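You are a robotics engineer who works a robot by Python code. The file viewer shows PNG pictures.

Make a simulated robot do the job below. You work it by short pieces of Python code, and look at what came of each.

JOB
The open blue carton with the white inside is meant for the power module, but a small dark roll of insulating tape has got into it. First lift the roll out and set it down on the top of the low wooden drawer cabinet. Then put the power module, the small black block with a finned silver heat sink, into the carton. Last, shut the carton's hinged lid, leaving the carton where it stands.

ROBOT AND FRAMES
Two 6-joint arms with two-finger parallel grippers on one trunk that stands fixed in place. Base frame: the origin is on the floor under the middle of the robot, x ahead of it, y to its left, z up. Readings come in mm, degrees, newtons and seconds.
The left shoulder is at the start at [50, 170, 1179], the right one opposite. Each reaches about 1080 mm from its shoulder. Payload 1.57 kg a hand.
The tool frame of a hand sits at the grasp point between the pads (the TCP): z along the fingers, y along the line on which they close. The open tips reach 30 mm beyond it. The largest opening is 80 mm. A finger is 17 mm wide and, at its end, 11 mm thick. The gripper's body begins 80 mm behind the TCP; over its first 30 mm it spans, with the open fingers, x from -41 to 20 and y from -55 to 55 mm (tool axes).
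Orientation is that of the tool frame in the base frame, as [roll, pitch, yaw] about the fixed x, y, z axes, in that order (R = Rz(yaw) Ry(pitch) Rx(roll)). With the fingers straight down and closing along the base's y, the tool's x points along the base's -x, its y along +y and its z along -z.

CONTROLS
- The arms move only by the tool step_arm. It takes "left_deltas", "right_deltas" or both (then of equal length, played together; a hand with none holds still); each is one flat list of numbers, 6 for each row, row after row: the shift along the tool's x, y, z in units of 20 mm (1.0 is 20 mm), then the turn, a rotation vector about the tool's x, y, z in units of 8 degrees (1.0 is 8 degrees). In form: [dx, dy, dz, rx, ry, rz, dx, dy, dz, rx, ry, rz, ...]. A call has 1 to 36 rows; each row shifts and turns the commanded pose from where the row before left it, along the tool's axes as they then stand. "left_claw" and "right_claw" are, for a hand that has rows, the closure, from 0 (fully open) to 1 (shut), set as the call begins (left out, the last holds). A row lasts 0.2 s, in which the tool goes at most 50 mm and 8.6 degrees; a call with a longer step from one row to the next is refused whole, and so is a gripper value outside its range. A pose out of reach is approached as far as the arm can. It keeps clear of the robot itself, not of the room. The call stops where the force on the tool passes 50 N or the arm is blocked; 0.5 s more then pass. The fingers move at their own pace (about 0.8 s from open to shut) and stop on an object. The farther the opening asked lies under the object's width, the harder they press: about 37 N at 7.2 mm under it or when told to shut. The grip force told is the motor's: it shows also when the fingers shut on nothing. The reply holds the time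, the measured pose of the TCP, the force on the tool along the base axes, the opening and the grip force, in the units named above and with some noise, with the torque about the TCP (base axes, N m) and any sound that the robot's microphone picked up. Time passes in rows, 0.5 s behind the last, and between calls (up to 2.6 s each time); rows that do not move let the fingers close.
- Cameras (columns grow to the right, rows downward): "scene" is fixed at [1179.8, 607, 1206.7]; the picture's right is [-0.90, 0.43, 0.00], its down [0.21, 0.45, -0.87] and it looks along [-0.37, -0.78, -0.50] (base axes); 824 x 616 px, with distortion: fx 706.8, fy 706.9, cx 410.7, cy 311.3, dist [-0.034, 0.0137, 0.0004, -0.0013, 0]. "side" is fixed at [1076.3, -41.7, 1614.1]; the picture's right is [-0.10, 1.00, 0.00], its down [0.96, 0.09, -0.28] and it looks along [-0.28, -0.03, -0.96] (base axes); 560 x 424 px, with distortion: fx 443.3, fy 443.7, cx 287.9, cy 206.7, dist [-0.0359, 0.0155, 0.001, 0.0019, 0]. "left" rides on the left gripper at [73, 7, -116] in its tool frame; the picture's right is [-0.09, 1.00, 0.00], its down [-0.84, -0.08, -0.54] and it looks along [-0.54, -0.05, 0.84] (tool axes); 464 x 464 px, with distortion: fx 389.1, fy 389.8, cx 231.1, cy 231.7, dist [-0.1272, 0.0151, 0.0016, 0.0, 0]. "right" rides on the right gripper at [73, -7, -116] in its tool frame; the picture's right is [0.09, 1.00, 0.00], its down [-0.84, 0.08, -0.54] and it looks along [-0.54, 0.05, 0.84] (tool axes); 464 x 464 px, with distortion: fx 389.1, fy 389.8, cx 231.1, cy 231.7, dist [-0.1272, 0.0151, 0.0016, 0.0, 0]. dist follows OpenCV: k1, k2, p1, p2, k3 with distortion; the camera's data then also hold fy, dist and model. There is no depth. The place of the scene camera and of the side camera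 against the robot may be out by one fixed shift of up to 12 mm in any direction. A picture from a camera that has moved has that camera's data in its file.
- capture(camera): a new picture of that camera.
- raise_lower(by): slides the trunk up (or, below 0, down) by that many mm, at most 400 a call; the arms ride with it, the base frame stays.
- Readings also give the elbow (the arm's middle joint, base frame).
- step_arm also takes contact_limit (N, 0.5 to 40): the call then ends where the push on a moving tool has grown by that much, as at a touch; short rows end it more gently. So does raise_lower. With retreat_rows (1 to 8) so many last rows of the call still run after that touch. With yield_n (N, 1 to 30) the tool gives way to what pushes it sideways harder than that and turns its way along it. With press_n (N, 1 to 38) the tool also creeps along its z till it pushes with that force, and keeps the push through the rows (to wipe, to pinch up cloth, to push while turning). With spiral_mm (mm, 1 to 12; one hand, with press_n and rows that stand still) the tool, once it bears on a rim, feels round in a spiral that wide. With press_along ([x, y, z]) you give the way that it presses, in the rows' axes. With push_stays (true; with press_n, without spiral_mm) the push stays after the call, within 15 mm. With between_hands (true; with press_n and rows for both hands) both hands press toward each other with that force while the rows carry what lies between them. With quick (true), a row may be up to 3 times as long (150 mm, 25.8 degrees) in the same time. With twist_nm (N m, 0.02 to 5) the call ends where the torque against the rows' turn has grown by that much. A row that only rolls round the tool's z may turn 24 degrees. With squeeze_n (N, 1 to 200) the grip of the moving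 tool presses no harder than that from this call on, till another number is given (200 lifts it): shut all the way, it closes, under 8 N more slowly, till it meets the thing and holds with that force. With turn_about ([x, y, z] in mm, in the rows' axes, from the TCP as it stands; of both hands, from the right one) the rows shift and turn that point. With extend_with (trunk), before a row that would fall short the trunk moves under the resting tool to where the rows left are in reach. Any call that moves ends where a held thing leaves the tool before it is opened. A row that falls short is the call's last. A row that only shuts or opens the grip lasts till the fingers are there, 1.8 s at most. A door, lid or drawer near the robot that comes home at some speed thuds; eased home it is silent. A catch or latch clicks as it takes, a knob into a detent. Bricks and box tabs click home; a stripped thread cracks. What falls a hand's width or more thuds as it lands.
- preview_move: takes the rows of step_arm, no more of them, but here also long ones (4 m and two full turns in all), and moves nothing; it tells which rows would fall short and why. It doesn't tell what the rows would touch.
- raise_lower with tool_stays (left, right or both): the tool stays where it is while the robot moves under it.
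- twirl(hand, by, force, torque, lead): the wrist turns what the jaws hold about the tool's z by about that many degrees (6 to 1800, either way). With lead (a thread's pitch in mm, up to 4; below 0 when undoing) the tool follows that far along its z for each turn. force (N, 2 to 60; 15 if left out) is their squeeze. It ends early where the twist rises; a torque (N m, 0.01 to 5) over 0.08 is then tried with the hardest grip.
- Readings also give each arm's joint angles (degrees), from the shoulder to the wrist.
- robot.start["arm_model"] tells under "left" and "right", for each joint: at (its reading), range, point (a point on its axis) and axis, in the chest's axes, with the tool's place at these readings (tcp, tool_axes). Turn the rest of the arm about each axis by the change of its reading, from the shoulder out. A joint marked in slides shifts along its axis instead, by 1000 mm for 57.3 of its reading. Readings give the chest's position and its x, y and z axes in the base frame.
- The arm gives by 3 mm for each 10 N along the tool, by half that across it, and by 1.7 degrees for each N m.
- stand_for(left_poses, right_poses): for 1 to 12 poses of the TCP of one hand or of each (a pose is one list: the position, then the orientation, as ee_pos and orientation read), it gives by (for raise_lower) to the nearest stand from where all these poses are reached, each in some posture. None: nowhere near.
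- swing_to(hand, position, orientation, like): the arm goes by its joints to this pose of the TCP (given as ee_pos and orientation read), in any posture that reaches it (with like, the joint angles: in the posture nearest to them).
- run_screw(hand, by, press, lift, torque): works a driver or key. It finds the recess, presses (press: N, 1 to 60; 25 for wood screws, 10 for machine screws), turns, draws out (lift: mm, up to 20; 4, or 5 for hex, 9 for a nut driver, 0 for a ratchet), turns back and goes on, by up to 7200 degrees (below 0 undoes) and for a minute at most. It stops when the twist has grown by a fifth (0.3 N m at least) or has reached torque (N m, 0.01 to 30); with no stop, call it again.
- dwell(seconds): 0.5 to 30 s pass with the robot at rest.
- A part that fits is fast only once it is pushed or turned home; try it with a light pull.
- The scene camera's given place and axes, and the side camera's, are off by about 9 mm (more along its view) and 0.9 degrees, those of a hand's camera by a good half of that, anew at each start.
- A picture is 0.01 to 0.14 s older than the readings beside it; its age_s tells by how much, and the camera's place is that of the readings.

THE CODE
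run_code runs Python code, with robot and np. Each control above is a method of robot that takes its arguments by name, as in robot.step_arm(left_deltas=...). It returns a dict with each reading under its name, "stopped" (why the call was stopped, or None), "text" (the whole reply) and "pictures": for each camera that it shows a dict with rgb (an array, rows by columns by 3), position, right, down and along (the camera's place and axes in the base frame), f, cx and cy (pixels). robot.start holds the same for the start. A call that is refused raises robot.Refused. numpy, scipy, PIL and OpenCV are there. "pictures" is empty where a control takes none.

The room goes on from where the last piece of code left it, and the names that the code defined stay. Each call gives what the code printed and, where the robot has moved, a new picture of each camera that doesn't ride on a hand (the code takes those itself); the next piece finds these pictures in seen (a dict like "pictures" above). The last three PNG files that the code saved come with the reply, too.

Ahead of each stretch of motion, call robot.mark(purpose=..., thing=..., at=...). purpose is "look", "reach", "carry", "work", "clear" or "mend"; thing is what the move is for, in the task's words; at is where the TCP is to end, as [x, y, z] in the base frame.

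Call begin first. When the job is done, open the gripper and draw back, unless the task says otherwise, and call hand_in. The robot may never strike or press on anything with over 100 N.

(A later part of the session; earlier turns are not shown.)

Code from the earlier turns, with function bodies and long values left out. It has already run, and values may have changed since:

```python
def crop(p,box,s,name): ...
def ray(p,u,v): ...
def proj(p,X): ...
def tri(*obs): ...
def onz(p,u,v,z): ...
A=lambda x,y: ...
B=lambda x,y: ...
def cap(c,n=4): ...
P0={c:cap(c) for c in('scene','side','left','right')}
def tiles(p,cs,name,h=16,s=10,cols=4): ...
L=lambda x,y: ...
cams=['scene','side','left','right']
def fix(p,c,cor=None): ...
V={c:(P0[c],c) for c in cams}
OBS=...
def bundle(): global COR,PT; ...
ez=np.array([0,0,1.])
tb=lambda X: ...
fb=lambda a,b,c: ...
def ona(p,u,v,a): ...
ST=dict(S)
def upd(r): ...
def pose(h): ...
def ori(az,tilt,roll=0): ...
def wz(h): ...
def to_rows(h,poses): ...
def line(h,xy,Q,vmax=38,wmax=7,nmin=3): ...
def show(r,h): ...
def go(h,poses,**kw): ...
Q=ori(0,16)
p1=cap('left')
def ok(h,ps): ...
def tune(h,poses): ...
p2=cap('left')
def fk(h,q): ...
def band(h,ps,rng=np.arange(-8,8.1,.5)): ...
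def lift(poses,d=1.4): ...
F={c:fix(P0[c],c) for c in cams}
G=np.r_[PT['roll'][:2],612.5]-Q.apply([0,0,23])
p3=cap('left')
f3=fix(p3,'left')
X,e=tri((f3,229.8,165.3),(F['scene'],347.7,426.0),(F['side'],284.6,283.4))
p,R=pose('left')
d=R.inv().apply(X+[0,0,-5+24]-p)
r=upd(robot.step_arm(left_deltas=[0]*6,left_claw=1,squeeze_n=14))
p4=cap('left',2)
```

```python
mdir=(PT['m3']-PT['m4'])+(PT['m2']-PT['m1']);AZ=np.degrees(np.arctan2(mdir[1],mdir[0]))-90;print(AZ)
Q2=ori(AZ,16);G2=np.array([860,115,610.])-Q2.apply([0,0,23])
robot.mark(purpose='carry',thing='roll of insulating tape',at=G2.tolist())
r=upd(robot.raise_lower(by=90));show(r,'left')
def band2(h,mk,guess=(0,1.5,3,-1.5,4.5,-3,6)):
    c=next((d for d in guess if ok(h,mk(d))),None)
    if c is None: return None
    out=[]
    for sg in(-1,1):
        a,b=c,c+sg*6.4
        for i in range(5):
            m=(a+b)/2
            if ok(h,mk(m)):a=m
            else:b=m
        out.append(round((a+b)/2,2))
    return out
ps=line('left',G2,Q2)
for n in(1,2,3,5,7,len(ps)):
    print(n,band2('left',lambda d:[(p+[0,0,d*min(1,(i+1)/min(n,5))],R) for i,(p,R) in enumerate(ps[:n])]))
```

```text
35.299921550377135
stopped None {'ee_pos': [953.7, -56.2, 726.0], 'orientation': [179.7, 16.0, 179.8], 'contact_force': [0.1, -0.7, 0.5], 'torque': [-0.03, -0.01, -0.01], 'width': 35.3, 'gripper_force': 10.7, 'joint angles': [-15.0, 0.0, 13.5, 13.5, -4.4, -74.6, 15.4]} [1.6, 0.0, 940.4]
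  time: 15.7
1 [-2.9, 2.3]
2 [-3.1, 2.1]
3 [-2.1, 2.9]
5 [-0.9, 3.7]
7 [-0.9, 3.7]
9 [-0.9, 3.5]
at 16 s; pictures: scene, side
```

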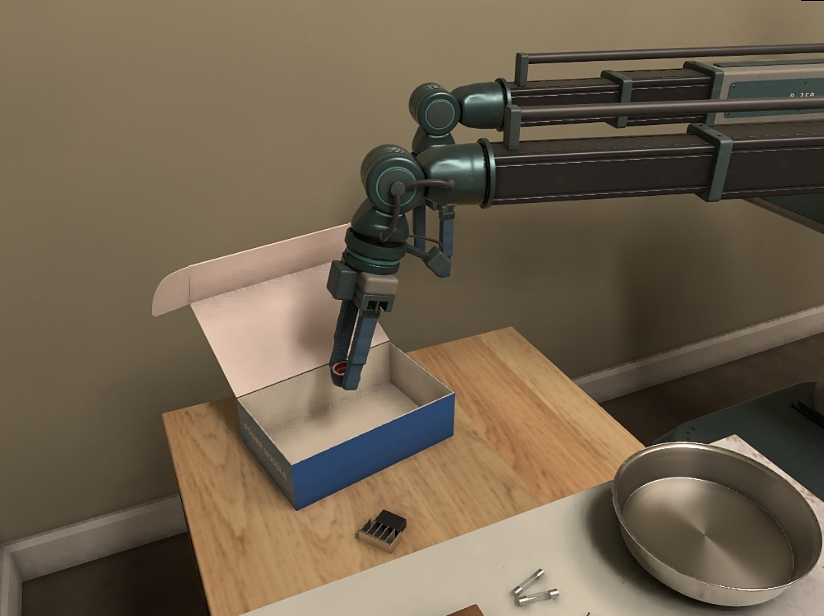

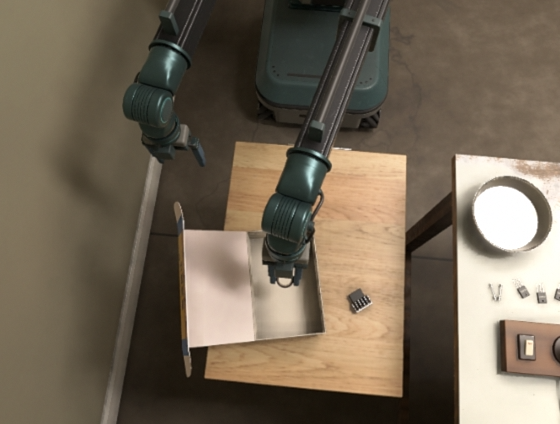

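```python
r=go('left',lift(line('left',G2,Q2),0.6))
p5=cap('left',3);crop(p5,(0,0,464,464),2,'b.png')
```

```text
stopped None {'ee_pos': [854.9, 112.5, 725.9], 'orientation': [-180.0, 16.0, -144.8], 'contact_force': [-0.1, 0.0, 0.2], 'torque': [0.0, 0.01, 0.05], 'width': 35.3, 'gripper_force': 11.3, 'joint angles': [-7.0, 0.0, 10.3, 10.3, -10.8, -78.1, 43.3], "joints allow a turn about the tool's z of": [210.0, -130.0]} [1.4, 0.2, 940.5]
  time: 18.0
  left joints allow a turn about the tool's z of: [210.0, -130.0]
at 18 s; pictures: scene, side, b.png
```

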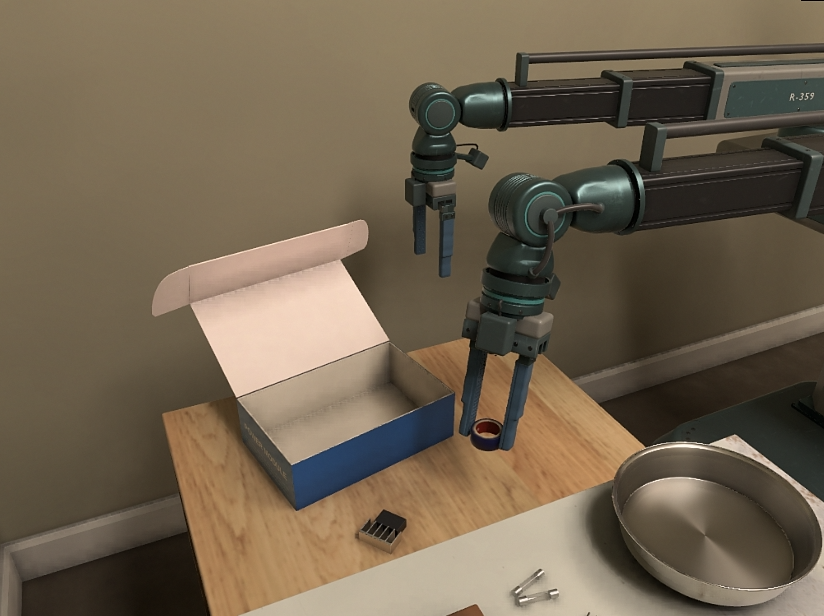

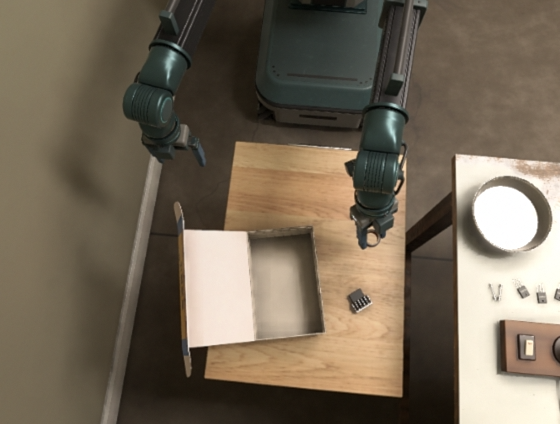

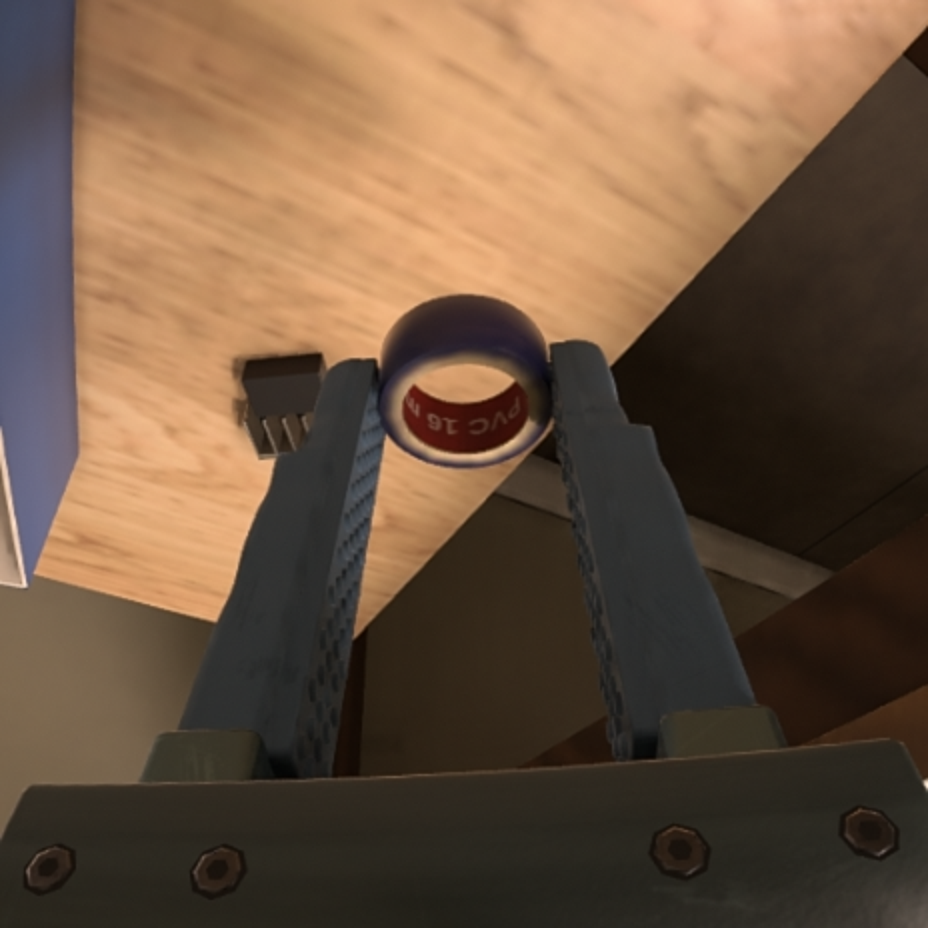

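```python
r=upd(robot.raise_lower(by=-82));show(r,'left')
r=upd(robot.raise_lower(by=846.5-ST['chest position'][2],contact_limit=3));show(r,'left')
p6=cap('left',3);crop(p6,(0,0,464,464),2,'b.png')
```

```text
stopped None {'ee_pos': [855.2, 110.7, 643.6], 'orientation': [-179.7, 16.0, -144.8], 'contact_force': [1.0, -0.3, -0.6], 'torque': [0.02, -0.01, 0.03], 'width': 35.3, 'gripper_force': 11.0, 'joint angles': [-6.9, 0.0, 10.3, 10.3, -10.7, -77.9, 43.2]} [1.4, -0.9, 856.9]
  time: 19.5
stopped None {'ee_pos': [856.0, 111.1, 635.0], 'orientation': [-179.8, 15.9, -145.0], 'contact_force': [0.5, -0.2, -0.6], 'torque': [0.0, 0.01, -0.01], 'width': 35.3, 'gripper_force': 11.5, 'joint angles': [-6.9, 0.0, 10.3, 10.3, -10.6, -78.1, 43.2]} [1.1, 0.1, 846.8]
  time: 20.9
at 21 s; pictures: scene, side, b.png
```

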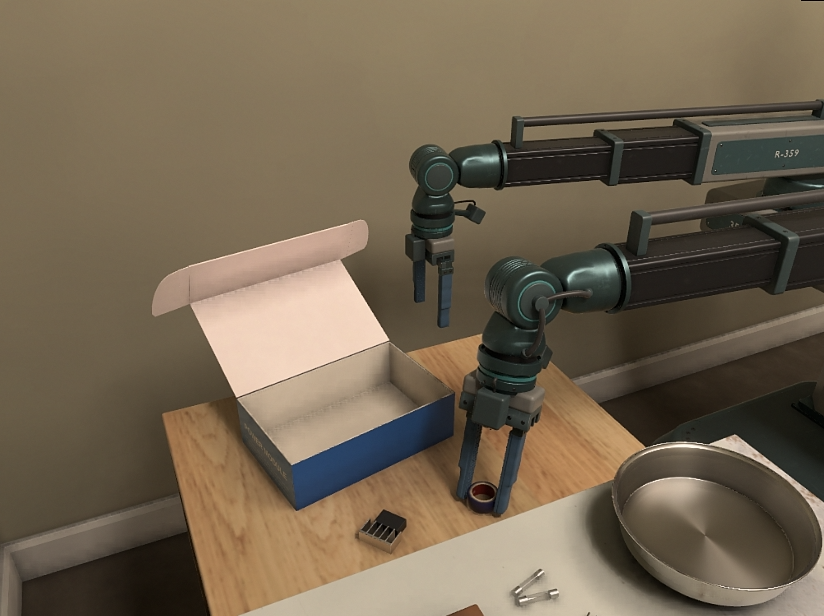

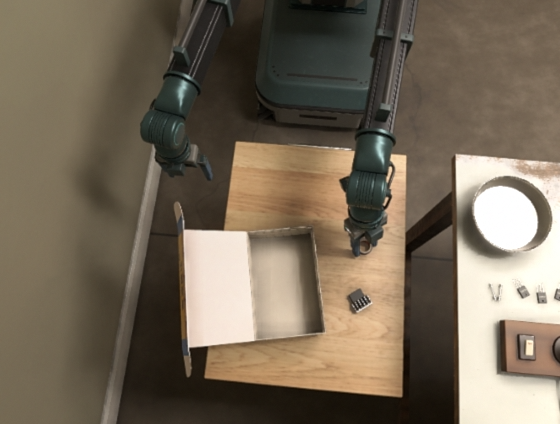

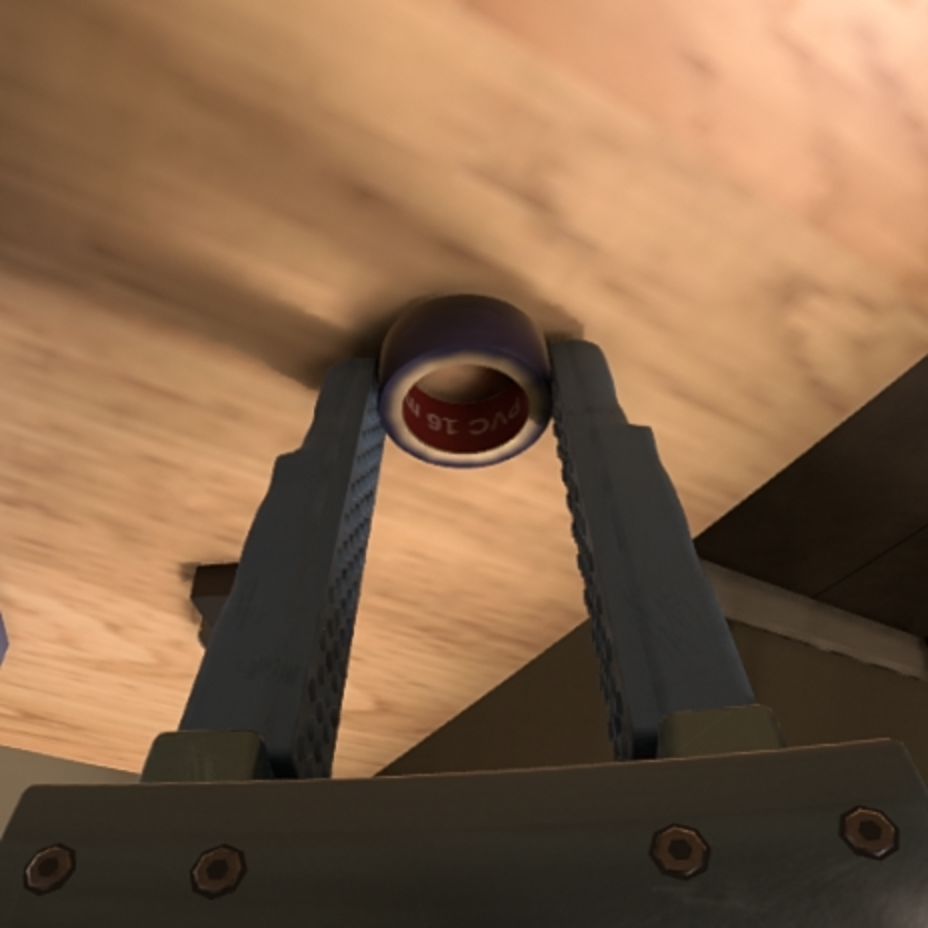

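```python
r=upd(robot.raise_lower(by=-3,contact_limit=3));show(r,'left')
```

```text
stopped the force on the tool changed by as much as was asked; the commanded pose is now the measured one {'ee_pos': [855.3, 112.3, 632.9], 'orientation': [-179.8, 15.9, -145.0], 'contact_force': [1.0, -0.4, 3.8], 'torque': [-0.02, -0.02, -0.01], 'width': 35.3, 'gripper_force': 10.8, 'joint angles': [-6.9, 0.0, 10.3, 10.3, -10.7, -78.1, 43.2]} [0.9, -0.4, 844.0]
  time: 21.9
  stopped: the force on the tool changed by as much as was asked; the commanded pose is now the measured one
at 22 s; pictures: scene, side
```

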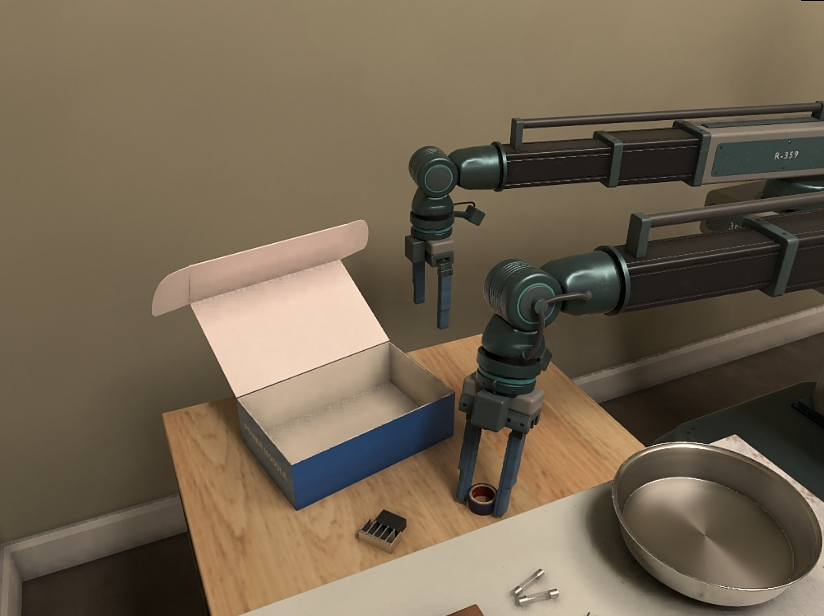

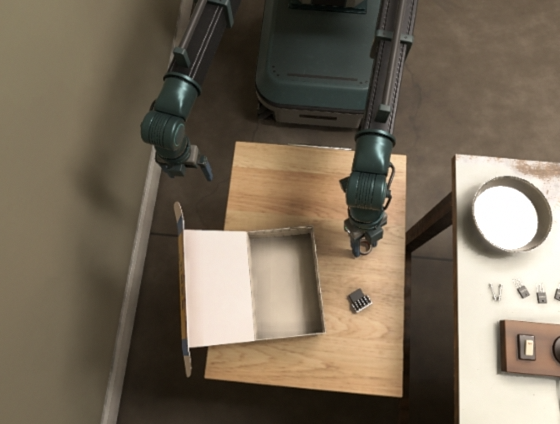

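```python
p,R=pose('left')
robot.mark(purpose='clear',thing='roll of insulating tape',at=(p+[0,0,35]).tolist())
r=upd(robot.step_arm(left_deltas=[0]*6,left_claw=0.22));show(r,'left')
r=upd(robot.raise_lower(by=35));show(r,'left')
ml=np.array([np.cos(np.radians(AZ)),np.sin(np.radians(AZ)),0])
MC=(PT['m1']+PT['m2']+PT['m3']+PT['m4'])/4
Q3=ori(AZ,19);G3=np.r_[(MC+ml*6)[:2],608]-Q3.apply([0,0,26]);print(MC,G3)
def bands(h,ps,ns=None):
    o={}
    for n in (ns or (1,5,len(ps))):
        o[n]=band2(h,lambda d:[(p+[0,0,d*min(1,(i+1)/min(n,5))],R) for i,(p,R) in enumerate(ps[:n])])
    print(o);return o
ps=line('left',G3,Q3,vmax=30);bd=bands('left',ps)
```

```text
stopped None {'ee_pos': [854.8, 110.0, 631.2], 'orientation': [-179.9, 15.9, -145.0], 'contact_force': [0.3, -0.2, -0.8], 'mean force': [0.26, 0.02, 0.91], 'torque': [0.02, -0.01, -0.01], 'width': 62.3, 'gripper_force': 0.1, 'joint angles': [-7.0, 0.0, 10.3, 10.3, -10.7, -78.1, 43.2], "joints allow a turn about the tool's z of": [210.0, -120.0]} [1.1, -0.4, 844.0]
  time: 23.8
  left joints allow a turn about the tool's z of: [210.0, -120.0]
stopped None {'ee_pos': [855.6, 111.7, 667.5], 'orientation': [-179.9, 15.9, -145.0], 'contact_force': [0.3, 0.0, -0.1], 'torque': [0.03, 0.01, 0.0], 'width': 62.3, 'gripper_force': 0.1, 'joint angles': [-7.0, 0.0, 10.3, 10.3, -10.7, -78.1, 43.2]} [1.2, -0.8, 879.1]
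  time: 24.9
[978.9 108.4 609.5] [976.9 107.  632.6]
{1: [-2.9, 2.3], 5: [-1.5, 3.3], 7: [-1.5, 3.3]}
at 25 s; pictures: scene, side
```

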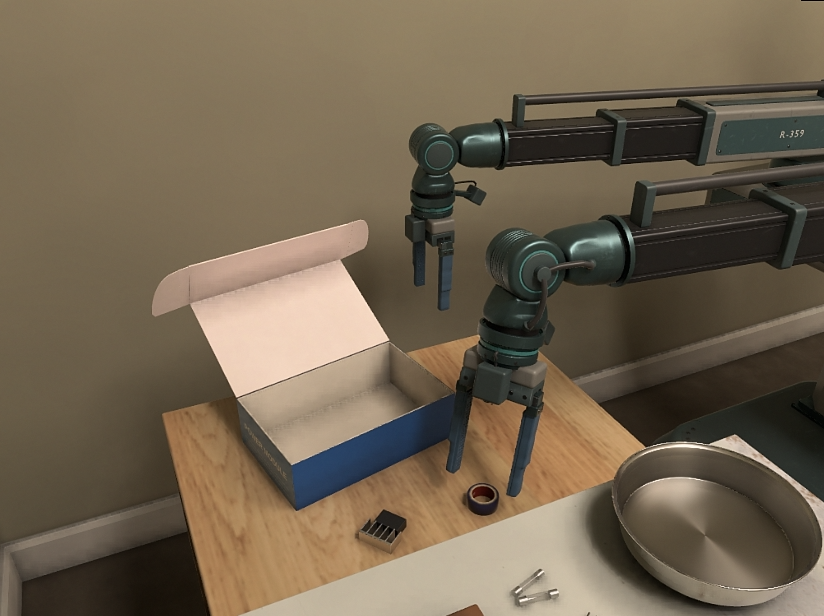

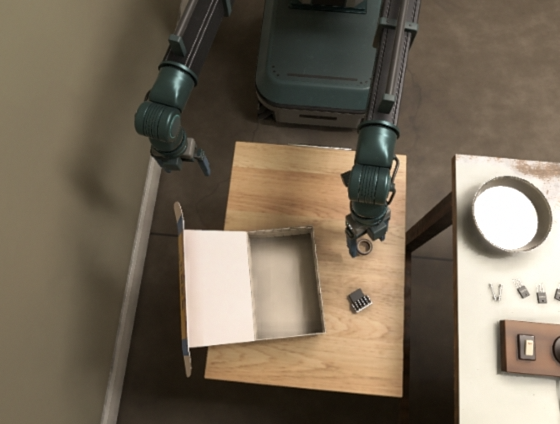

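```python
robot.mark(purpose='reach',thing='power module',at=G3.tolist())
r=go('left',lift(ps,0.4))
p7=cap('left',4);f7=fix(p7,'left');crop(p7,(0,0,464,464),2,'b.png')
tiles(p7,proj(f7,[PT[k] for k in('m1','m2','m3','m4')]),'a.png',h=15)
```

```text
stopped None {'ee_pos': [976.2, 107.8, 669.7], 'orientation': [180.0, 18.8, -144.8], 'contact_force': [-0.1, 0.4, -0.2], 'torque': [0.02, 0.03, -0.01], 'width': 62.3, 'gripper_force': 0.0, 'joint angles': [-6.8, 0.0, 13.5, 13.5, -12.8, -75.9, 43.6], "joints allow a turn about the tool's z of": [210.0, -120.0]} [1.4, -0.8, 879.1]
  time: 26.7
  left joints allow a turn about the tool's z of: [210.0, -120.0]
at 27 s; pictures: scene, side, b.png, a.png
```

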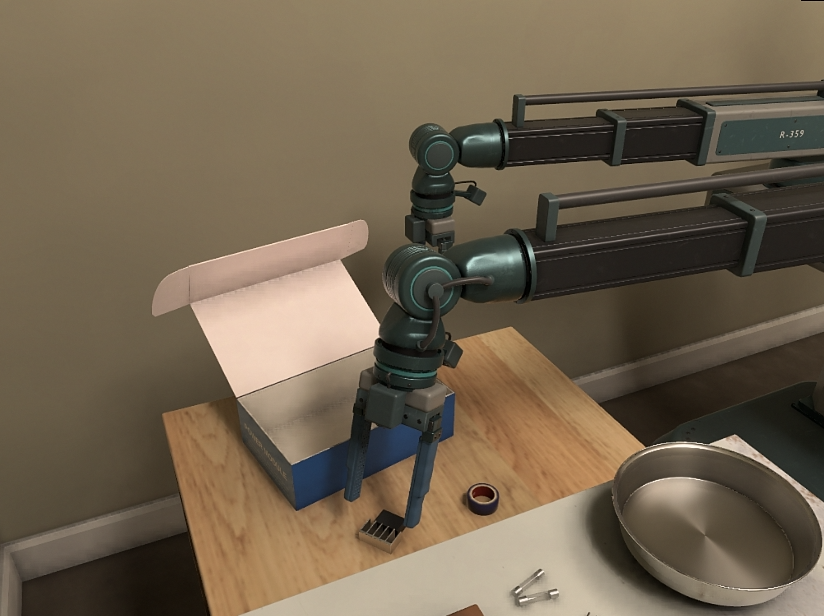

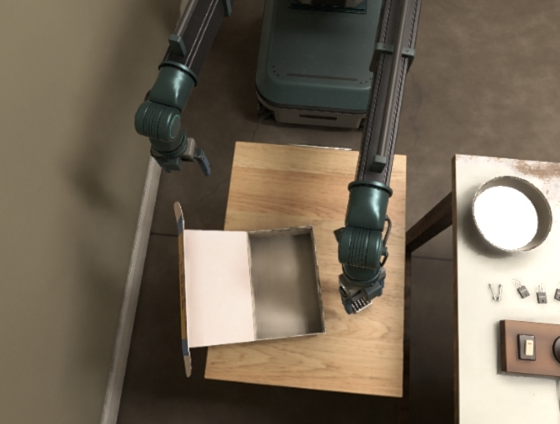

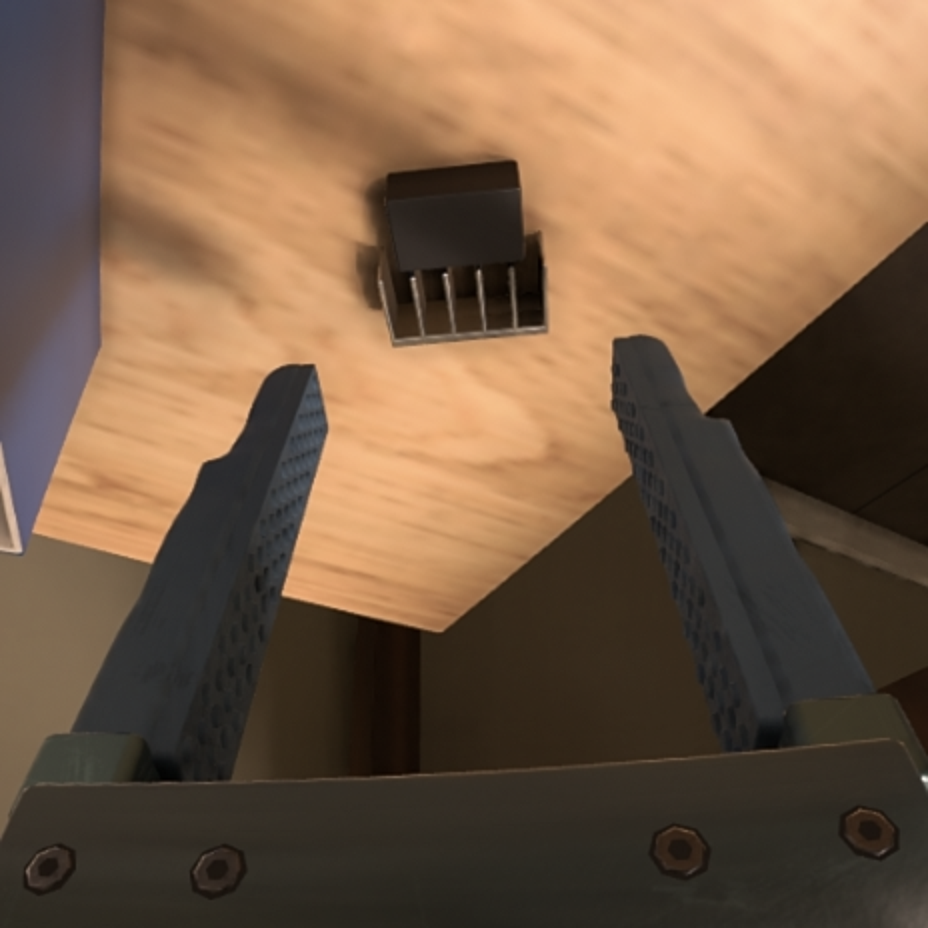

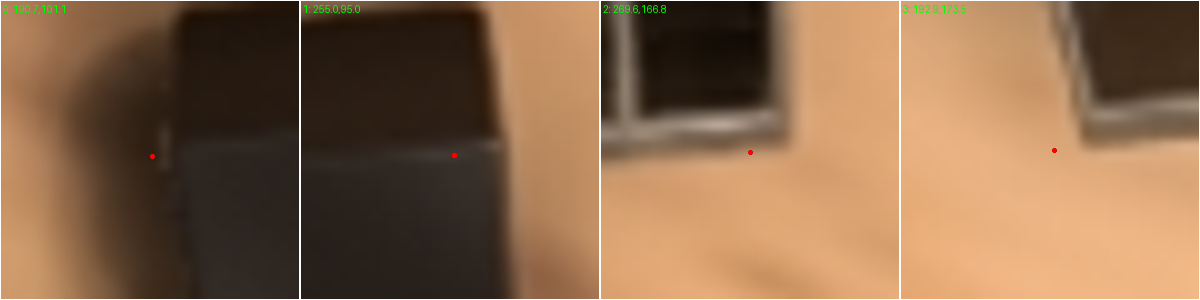

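```python
r=upd(robot.raise_lower(by=-37.5,contact_limit=4));show(r,'left')
r=upd(robot.step_arm(left_deltas=[0]*6,left_claw=1,squeeze_n=18));show(r,'left')
p8=cap('left',2);crop(p8,(0,0,464,464),2,'b.png')
```

```text
stopped None {'ee_pos': [974.9, 109.4, 632.8], 'orientation': [-179.9, 18.8, -144.8], 'contact_force': [-0.4, 0.0, 0.6], 'torque': [-0.03, -0.02, 0.04], 'width': 62.3, 'gripper_force': 0.0, 'joint angles': [-6.8, 0.0, 13.5, 13.5, -12.8, -75.8, 43.6]} [1.0, -1.5, 841.7]
  time: 29.5
stopped None {'ee_pos': [974.4, 109.3, 632.5], 'orientation': [-180.0, 19.1, -144.8], 'contact_force': [0.2, -0.1, -0.4], 'mean force': [-0.09, -0.03, -0.03], 'torque': [0.02, -0.01, 0.02], 'width': 39.2, 'gripper_force': 16.4, 'joint angles': [-6.8, 0.0, 13.5, 13.5, -13.0, -75.9, 43.7], "joints allow a turn about the tool's z of": [210.0, -120.0]} [1.0, -1.5, 841.2]
  time: 31.5
  left joints allow a turn about the tool's z of: [210.0, -120.0]
at 32 s; pictures: scene, side, b.png
```

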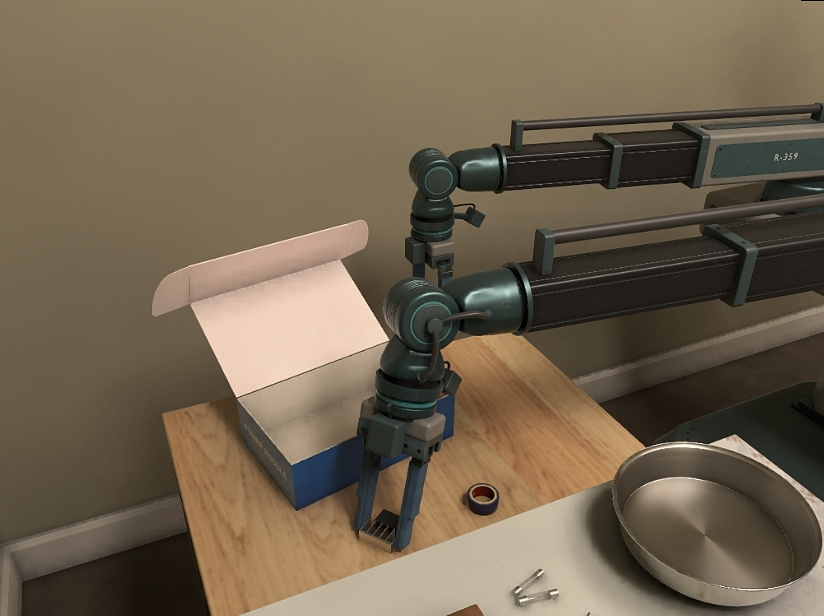

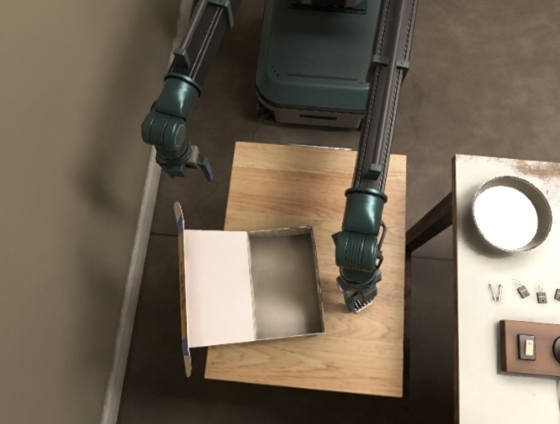

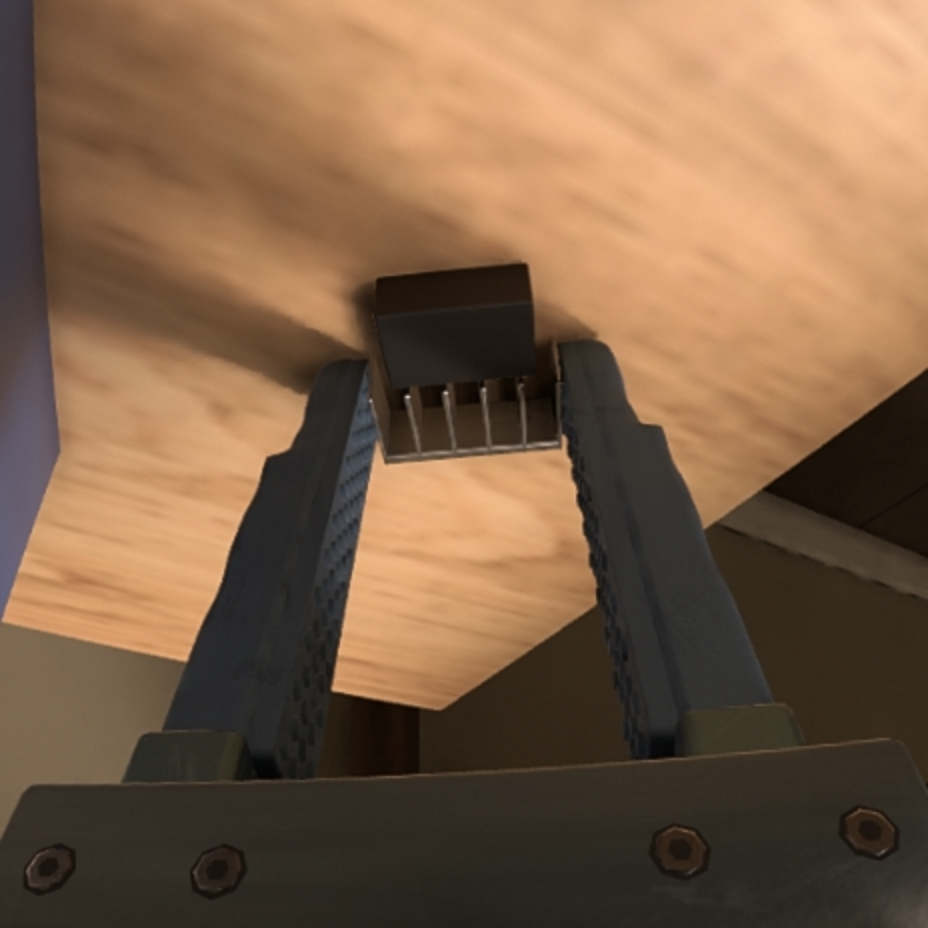

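```python
Q4=ori(10.7,19);G4=np.array([962,-57,609.5])-Q4.apply([0,0,26])
robot.mark(purpose='carry',thing='power module',at=G4.tolist())
r=upd(robot.raise_lower(by=92));show(r,'left')
assert 37<ST['left_width']<41
ps=line('left',G4,Q4,vmax=32);bd=bands('left',ps)
d=(np.mean(bd[1])+np.mean(bd[len(ps)]))/2+0.1;print(d)
r=go('left',lift(ps,d))
p9=cap('left',3);crop(p9,(0,0,464,464),2,'b.png')
```

```text
stopped None {'ee_pos': [974.6, 107.3, 724.7], 'orientation': [-179.9, 18.9, -144.9], 'contact_force': [0.6, 0.5, -0.2], 'torque': [-0.03, -0.05, -0.01], 'width': 39.2, 'gripper_force': 16.7, 'joint angles': [-6.8, 0.0, 13.5, 13.5, -12.9, -76.0, 43.6]} [1.9, -0.4, 934.4]
  time: 32.9
{1: [-2.9, 2.3], 5: [-1.3, 3.5], 9: [-1.3, 3.3]}
0.44999999999999996
stopped None {'ee_pos': [955.6, -57.5, 724.2], 'orientation': [179.9, 19.2, -169.0], 'contact_force': [0.6, -0.5, -0.1], 'torque': [0.0, 0.01, -0.03], 'width': 39.2, 'gripper_force': 16.7, 'joint angles': [-16.2, 0.0, 13.4, 13.4, -9.3, -72.9, 28.7], "joints allow a turn about the tool's z of": [200.0, -140.0]} [0.6, -0.6, 934.1]
  time: 35.0
  left joints allow a turn about the tool's z of: [200.0, -140.0]
at 35 s; pictures: scene, side, b.png
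```

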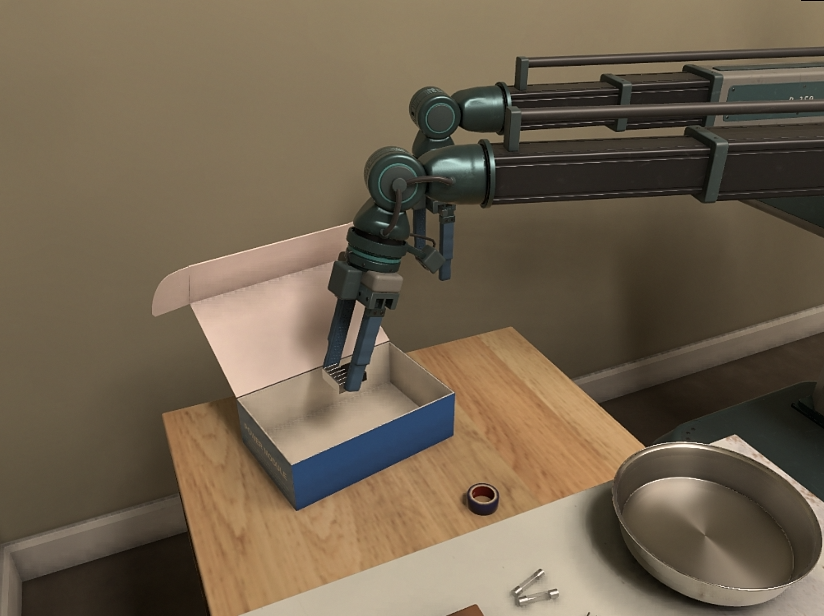

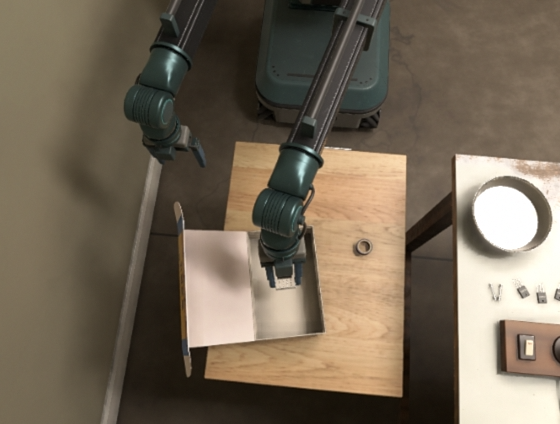

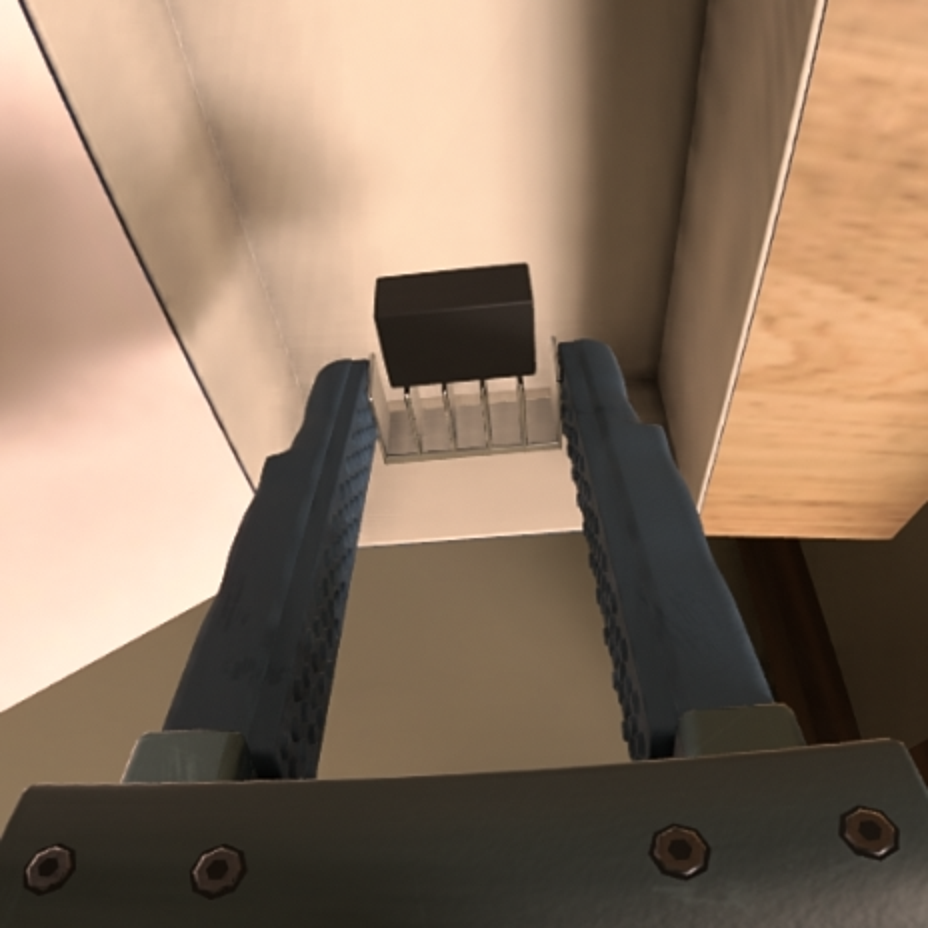

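```python
r=upd(robot.raise_lower(by=-81));show(r,'left')
r=upd(robot.raise_lower(by=841.8-ST['chest position'][2],contact_limit=3));show(r,'left')
p10=cap('left',3);crop(p10,(0,0,464,464),2,'b.png')
```

```text
stopped None {'ee_pos': [955.8, -58.1, 642.8], 'orientation': [179.9, 19.1, -168.9], 'contact_force': [0.1, -0.2, -0.9], 'torque': [0.01, -0.03, 0.01], 'width': 39.2, 'gripper_force': 16.7, 'joint angles': [-16.1, 0.0, 13.4, 13.4, -9.2, -73.1, 28.7]} [1.2, 0.8, 852.6]
  time: 36.5
stopped the force on the tool changed by as much as was asked; the commanded pose is now the measured one {'ee_pos': [956.5, -56.6, 637.1], 'orientation': [179.9, 19.0, -168.8], 'contact_force': [-0.2, 0.6, 1.2], 'torque': [-0.01, -0.01, -0.01], 'width': 39.3, 'gripper_force': 16.3, 'joint angles': [-16.1, 0.0, 13.4, 13.4, -9.1, -73.1, 28.7]} [2.0, -1.2, 845.4]
  time: 37.8
  stopped: the force on the tool changed by as much as was asked; the commanded pose is now the measured one
at 38 s; pictures: scene, side, b.png
```

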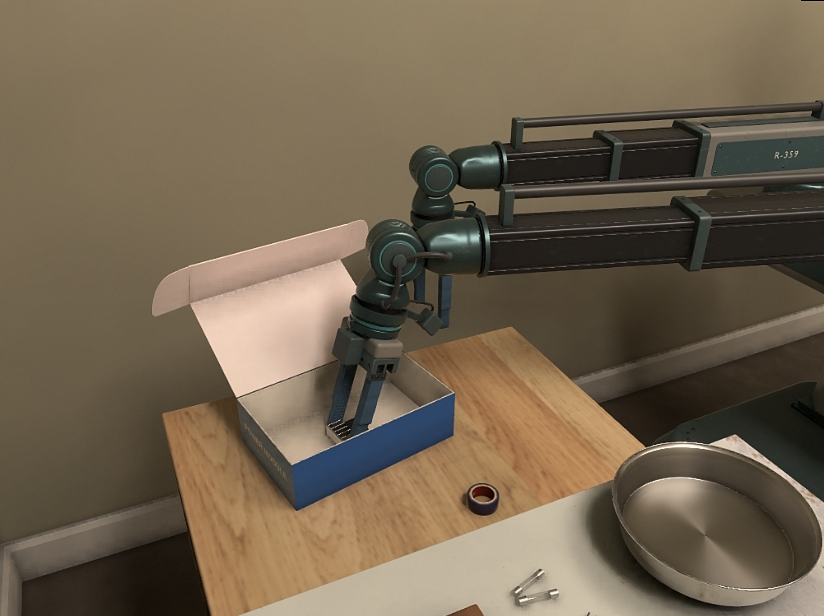

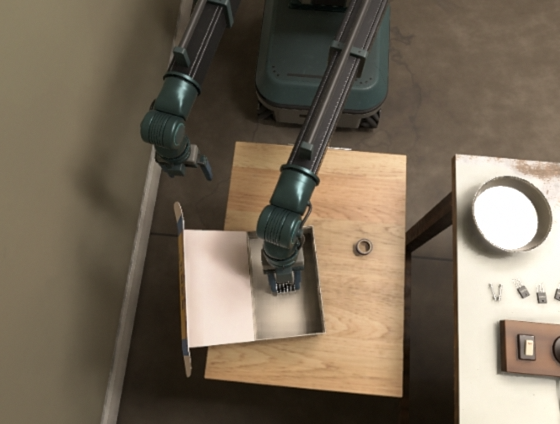

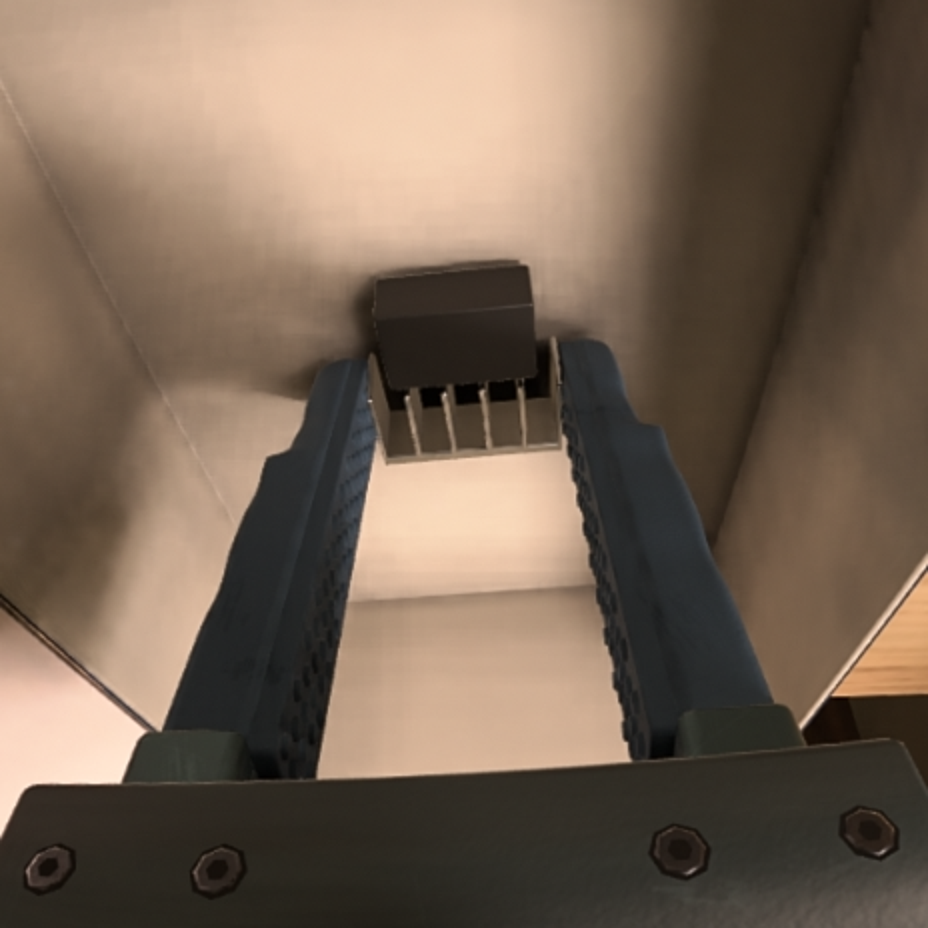

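```python
robot.mark(purpose='clear',thing='power module',at=[760,150,700])
r=upd(robot.step_arm(left_deltas=[0]*6,left_claw=0.25));show(r,'left')
H0=(PT['HF']+PT['HN'])/2+[0,0,1]
ea=(PT['HF']-PT['HN']+PT['FF']-PT['FN']);ea[2]=0;ea/=np.linalg.norm(ea);eb=np.cross(ez,ea);BX=np.stack([ea,eb,ez],1)
f1=fix(p1,'left');f2=fix(p2,'left')
def rep(n,*o):
    X,e=tri(*o);q=tb(X);print(n,q,'r',round(np.hypot(q[1],q[2]),1),'ang',round(np.degrees(np.arctan2(q[2],q[1])),1),e)
rep('LF',(F['scene'],189.5,303.3),(f2,*L(122,432)),(f1,*L(8,606)))
rep('flapN',(F['scene'],352.5,221.3),(F['right'],270.2,303),(F['side'],182.5,230))
rep('flapF',(F['scene'],188.7,265.8),(F['side'],187.3,338))
for k in('FF','FN','HF','HN'):print(k,tb(PT[k]))
pr=cap('right',3);crop(pr,(0,0,464,464),2,'a.png')
crop(P0['right'],(215,200,345,400),6,'b.png');crop(P0['side'],(160,195,220,385),6,'c.png')
```

```text
stopped None {'ee_pos': [956.7, -56.7, 636.9], 'orientation': [179.9, 19.0, -168.8], 'contact_force': [-0.6, 0.5, -0.9], 'mean force': [0.02, -0.14, 0.29], 'torque': [0.02, -0.03, 0.0], 'width': 60.3, 'gripper_force': 0.0, 'joint angles': [-16.1, 0.0, 13.4, 13.4, -9.1, -73.2, 28.7], "joints allow a turn about the tool's z of": [200.0, -140.0]} [2.0, -1.2, 845.5]
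  time: 38.8
  left joints allow a turn about the tool's z of: [200.0, -140.0]
LF [ 113.7 -128.4   74.1] r 148.3 ang 150.0 [0.2, 0.7, 0.7]
flapN [-105.4 -102.3  143. ] r 175.9 ang 125.6 [15.1, 4.3, 12.4]
flapF [ 104.9 -107.4  135.6] r 173.0 ang 128.4 [7.1, 7.1]
FF [113.  145.1  -1.2]
FN [-114.   144.8   -1.3]
HF [113.6  -0.1  -0.9]
HN [-113.6    0.1   -1.1]
at 39 s; pictures: scene, side, a.png, b.png, c.png
```

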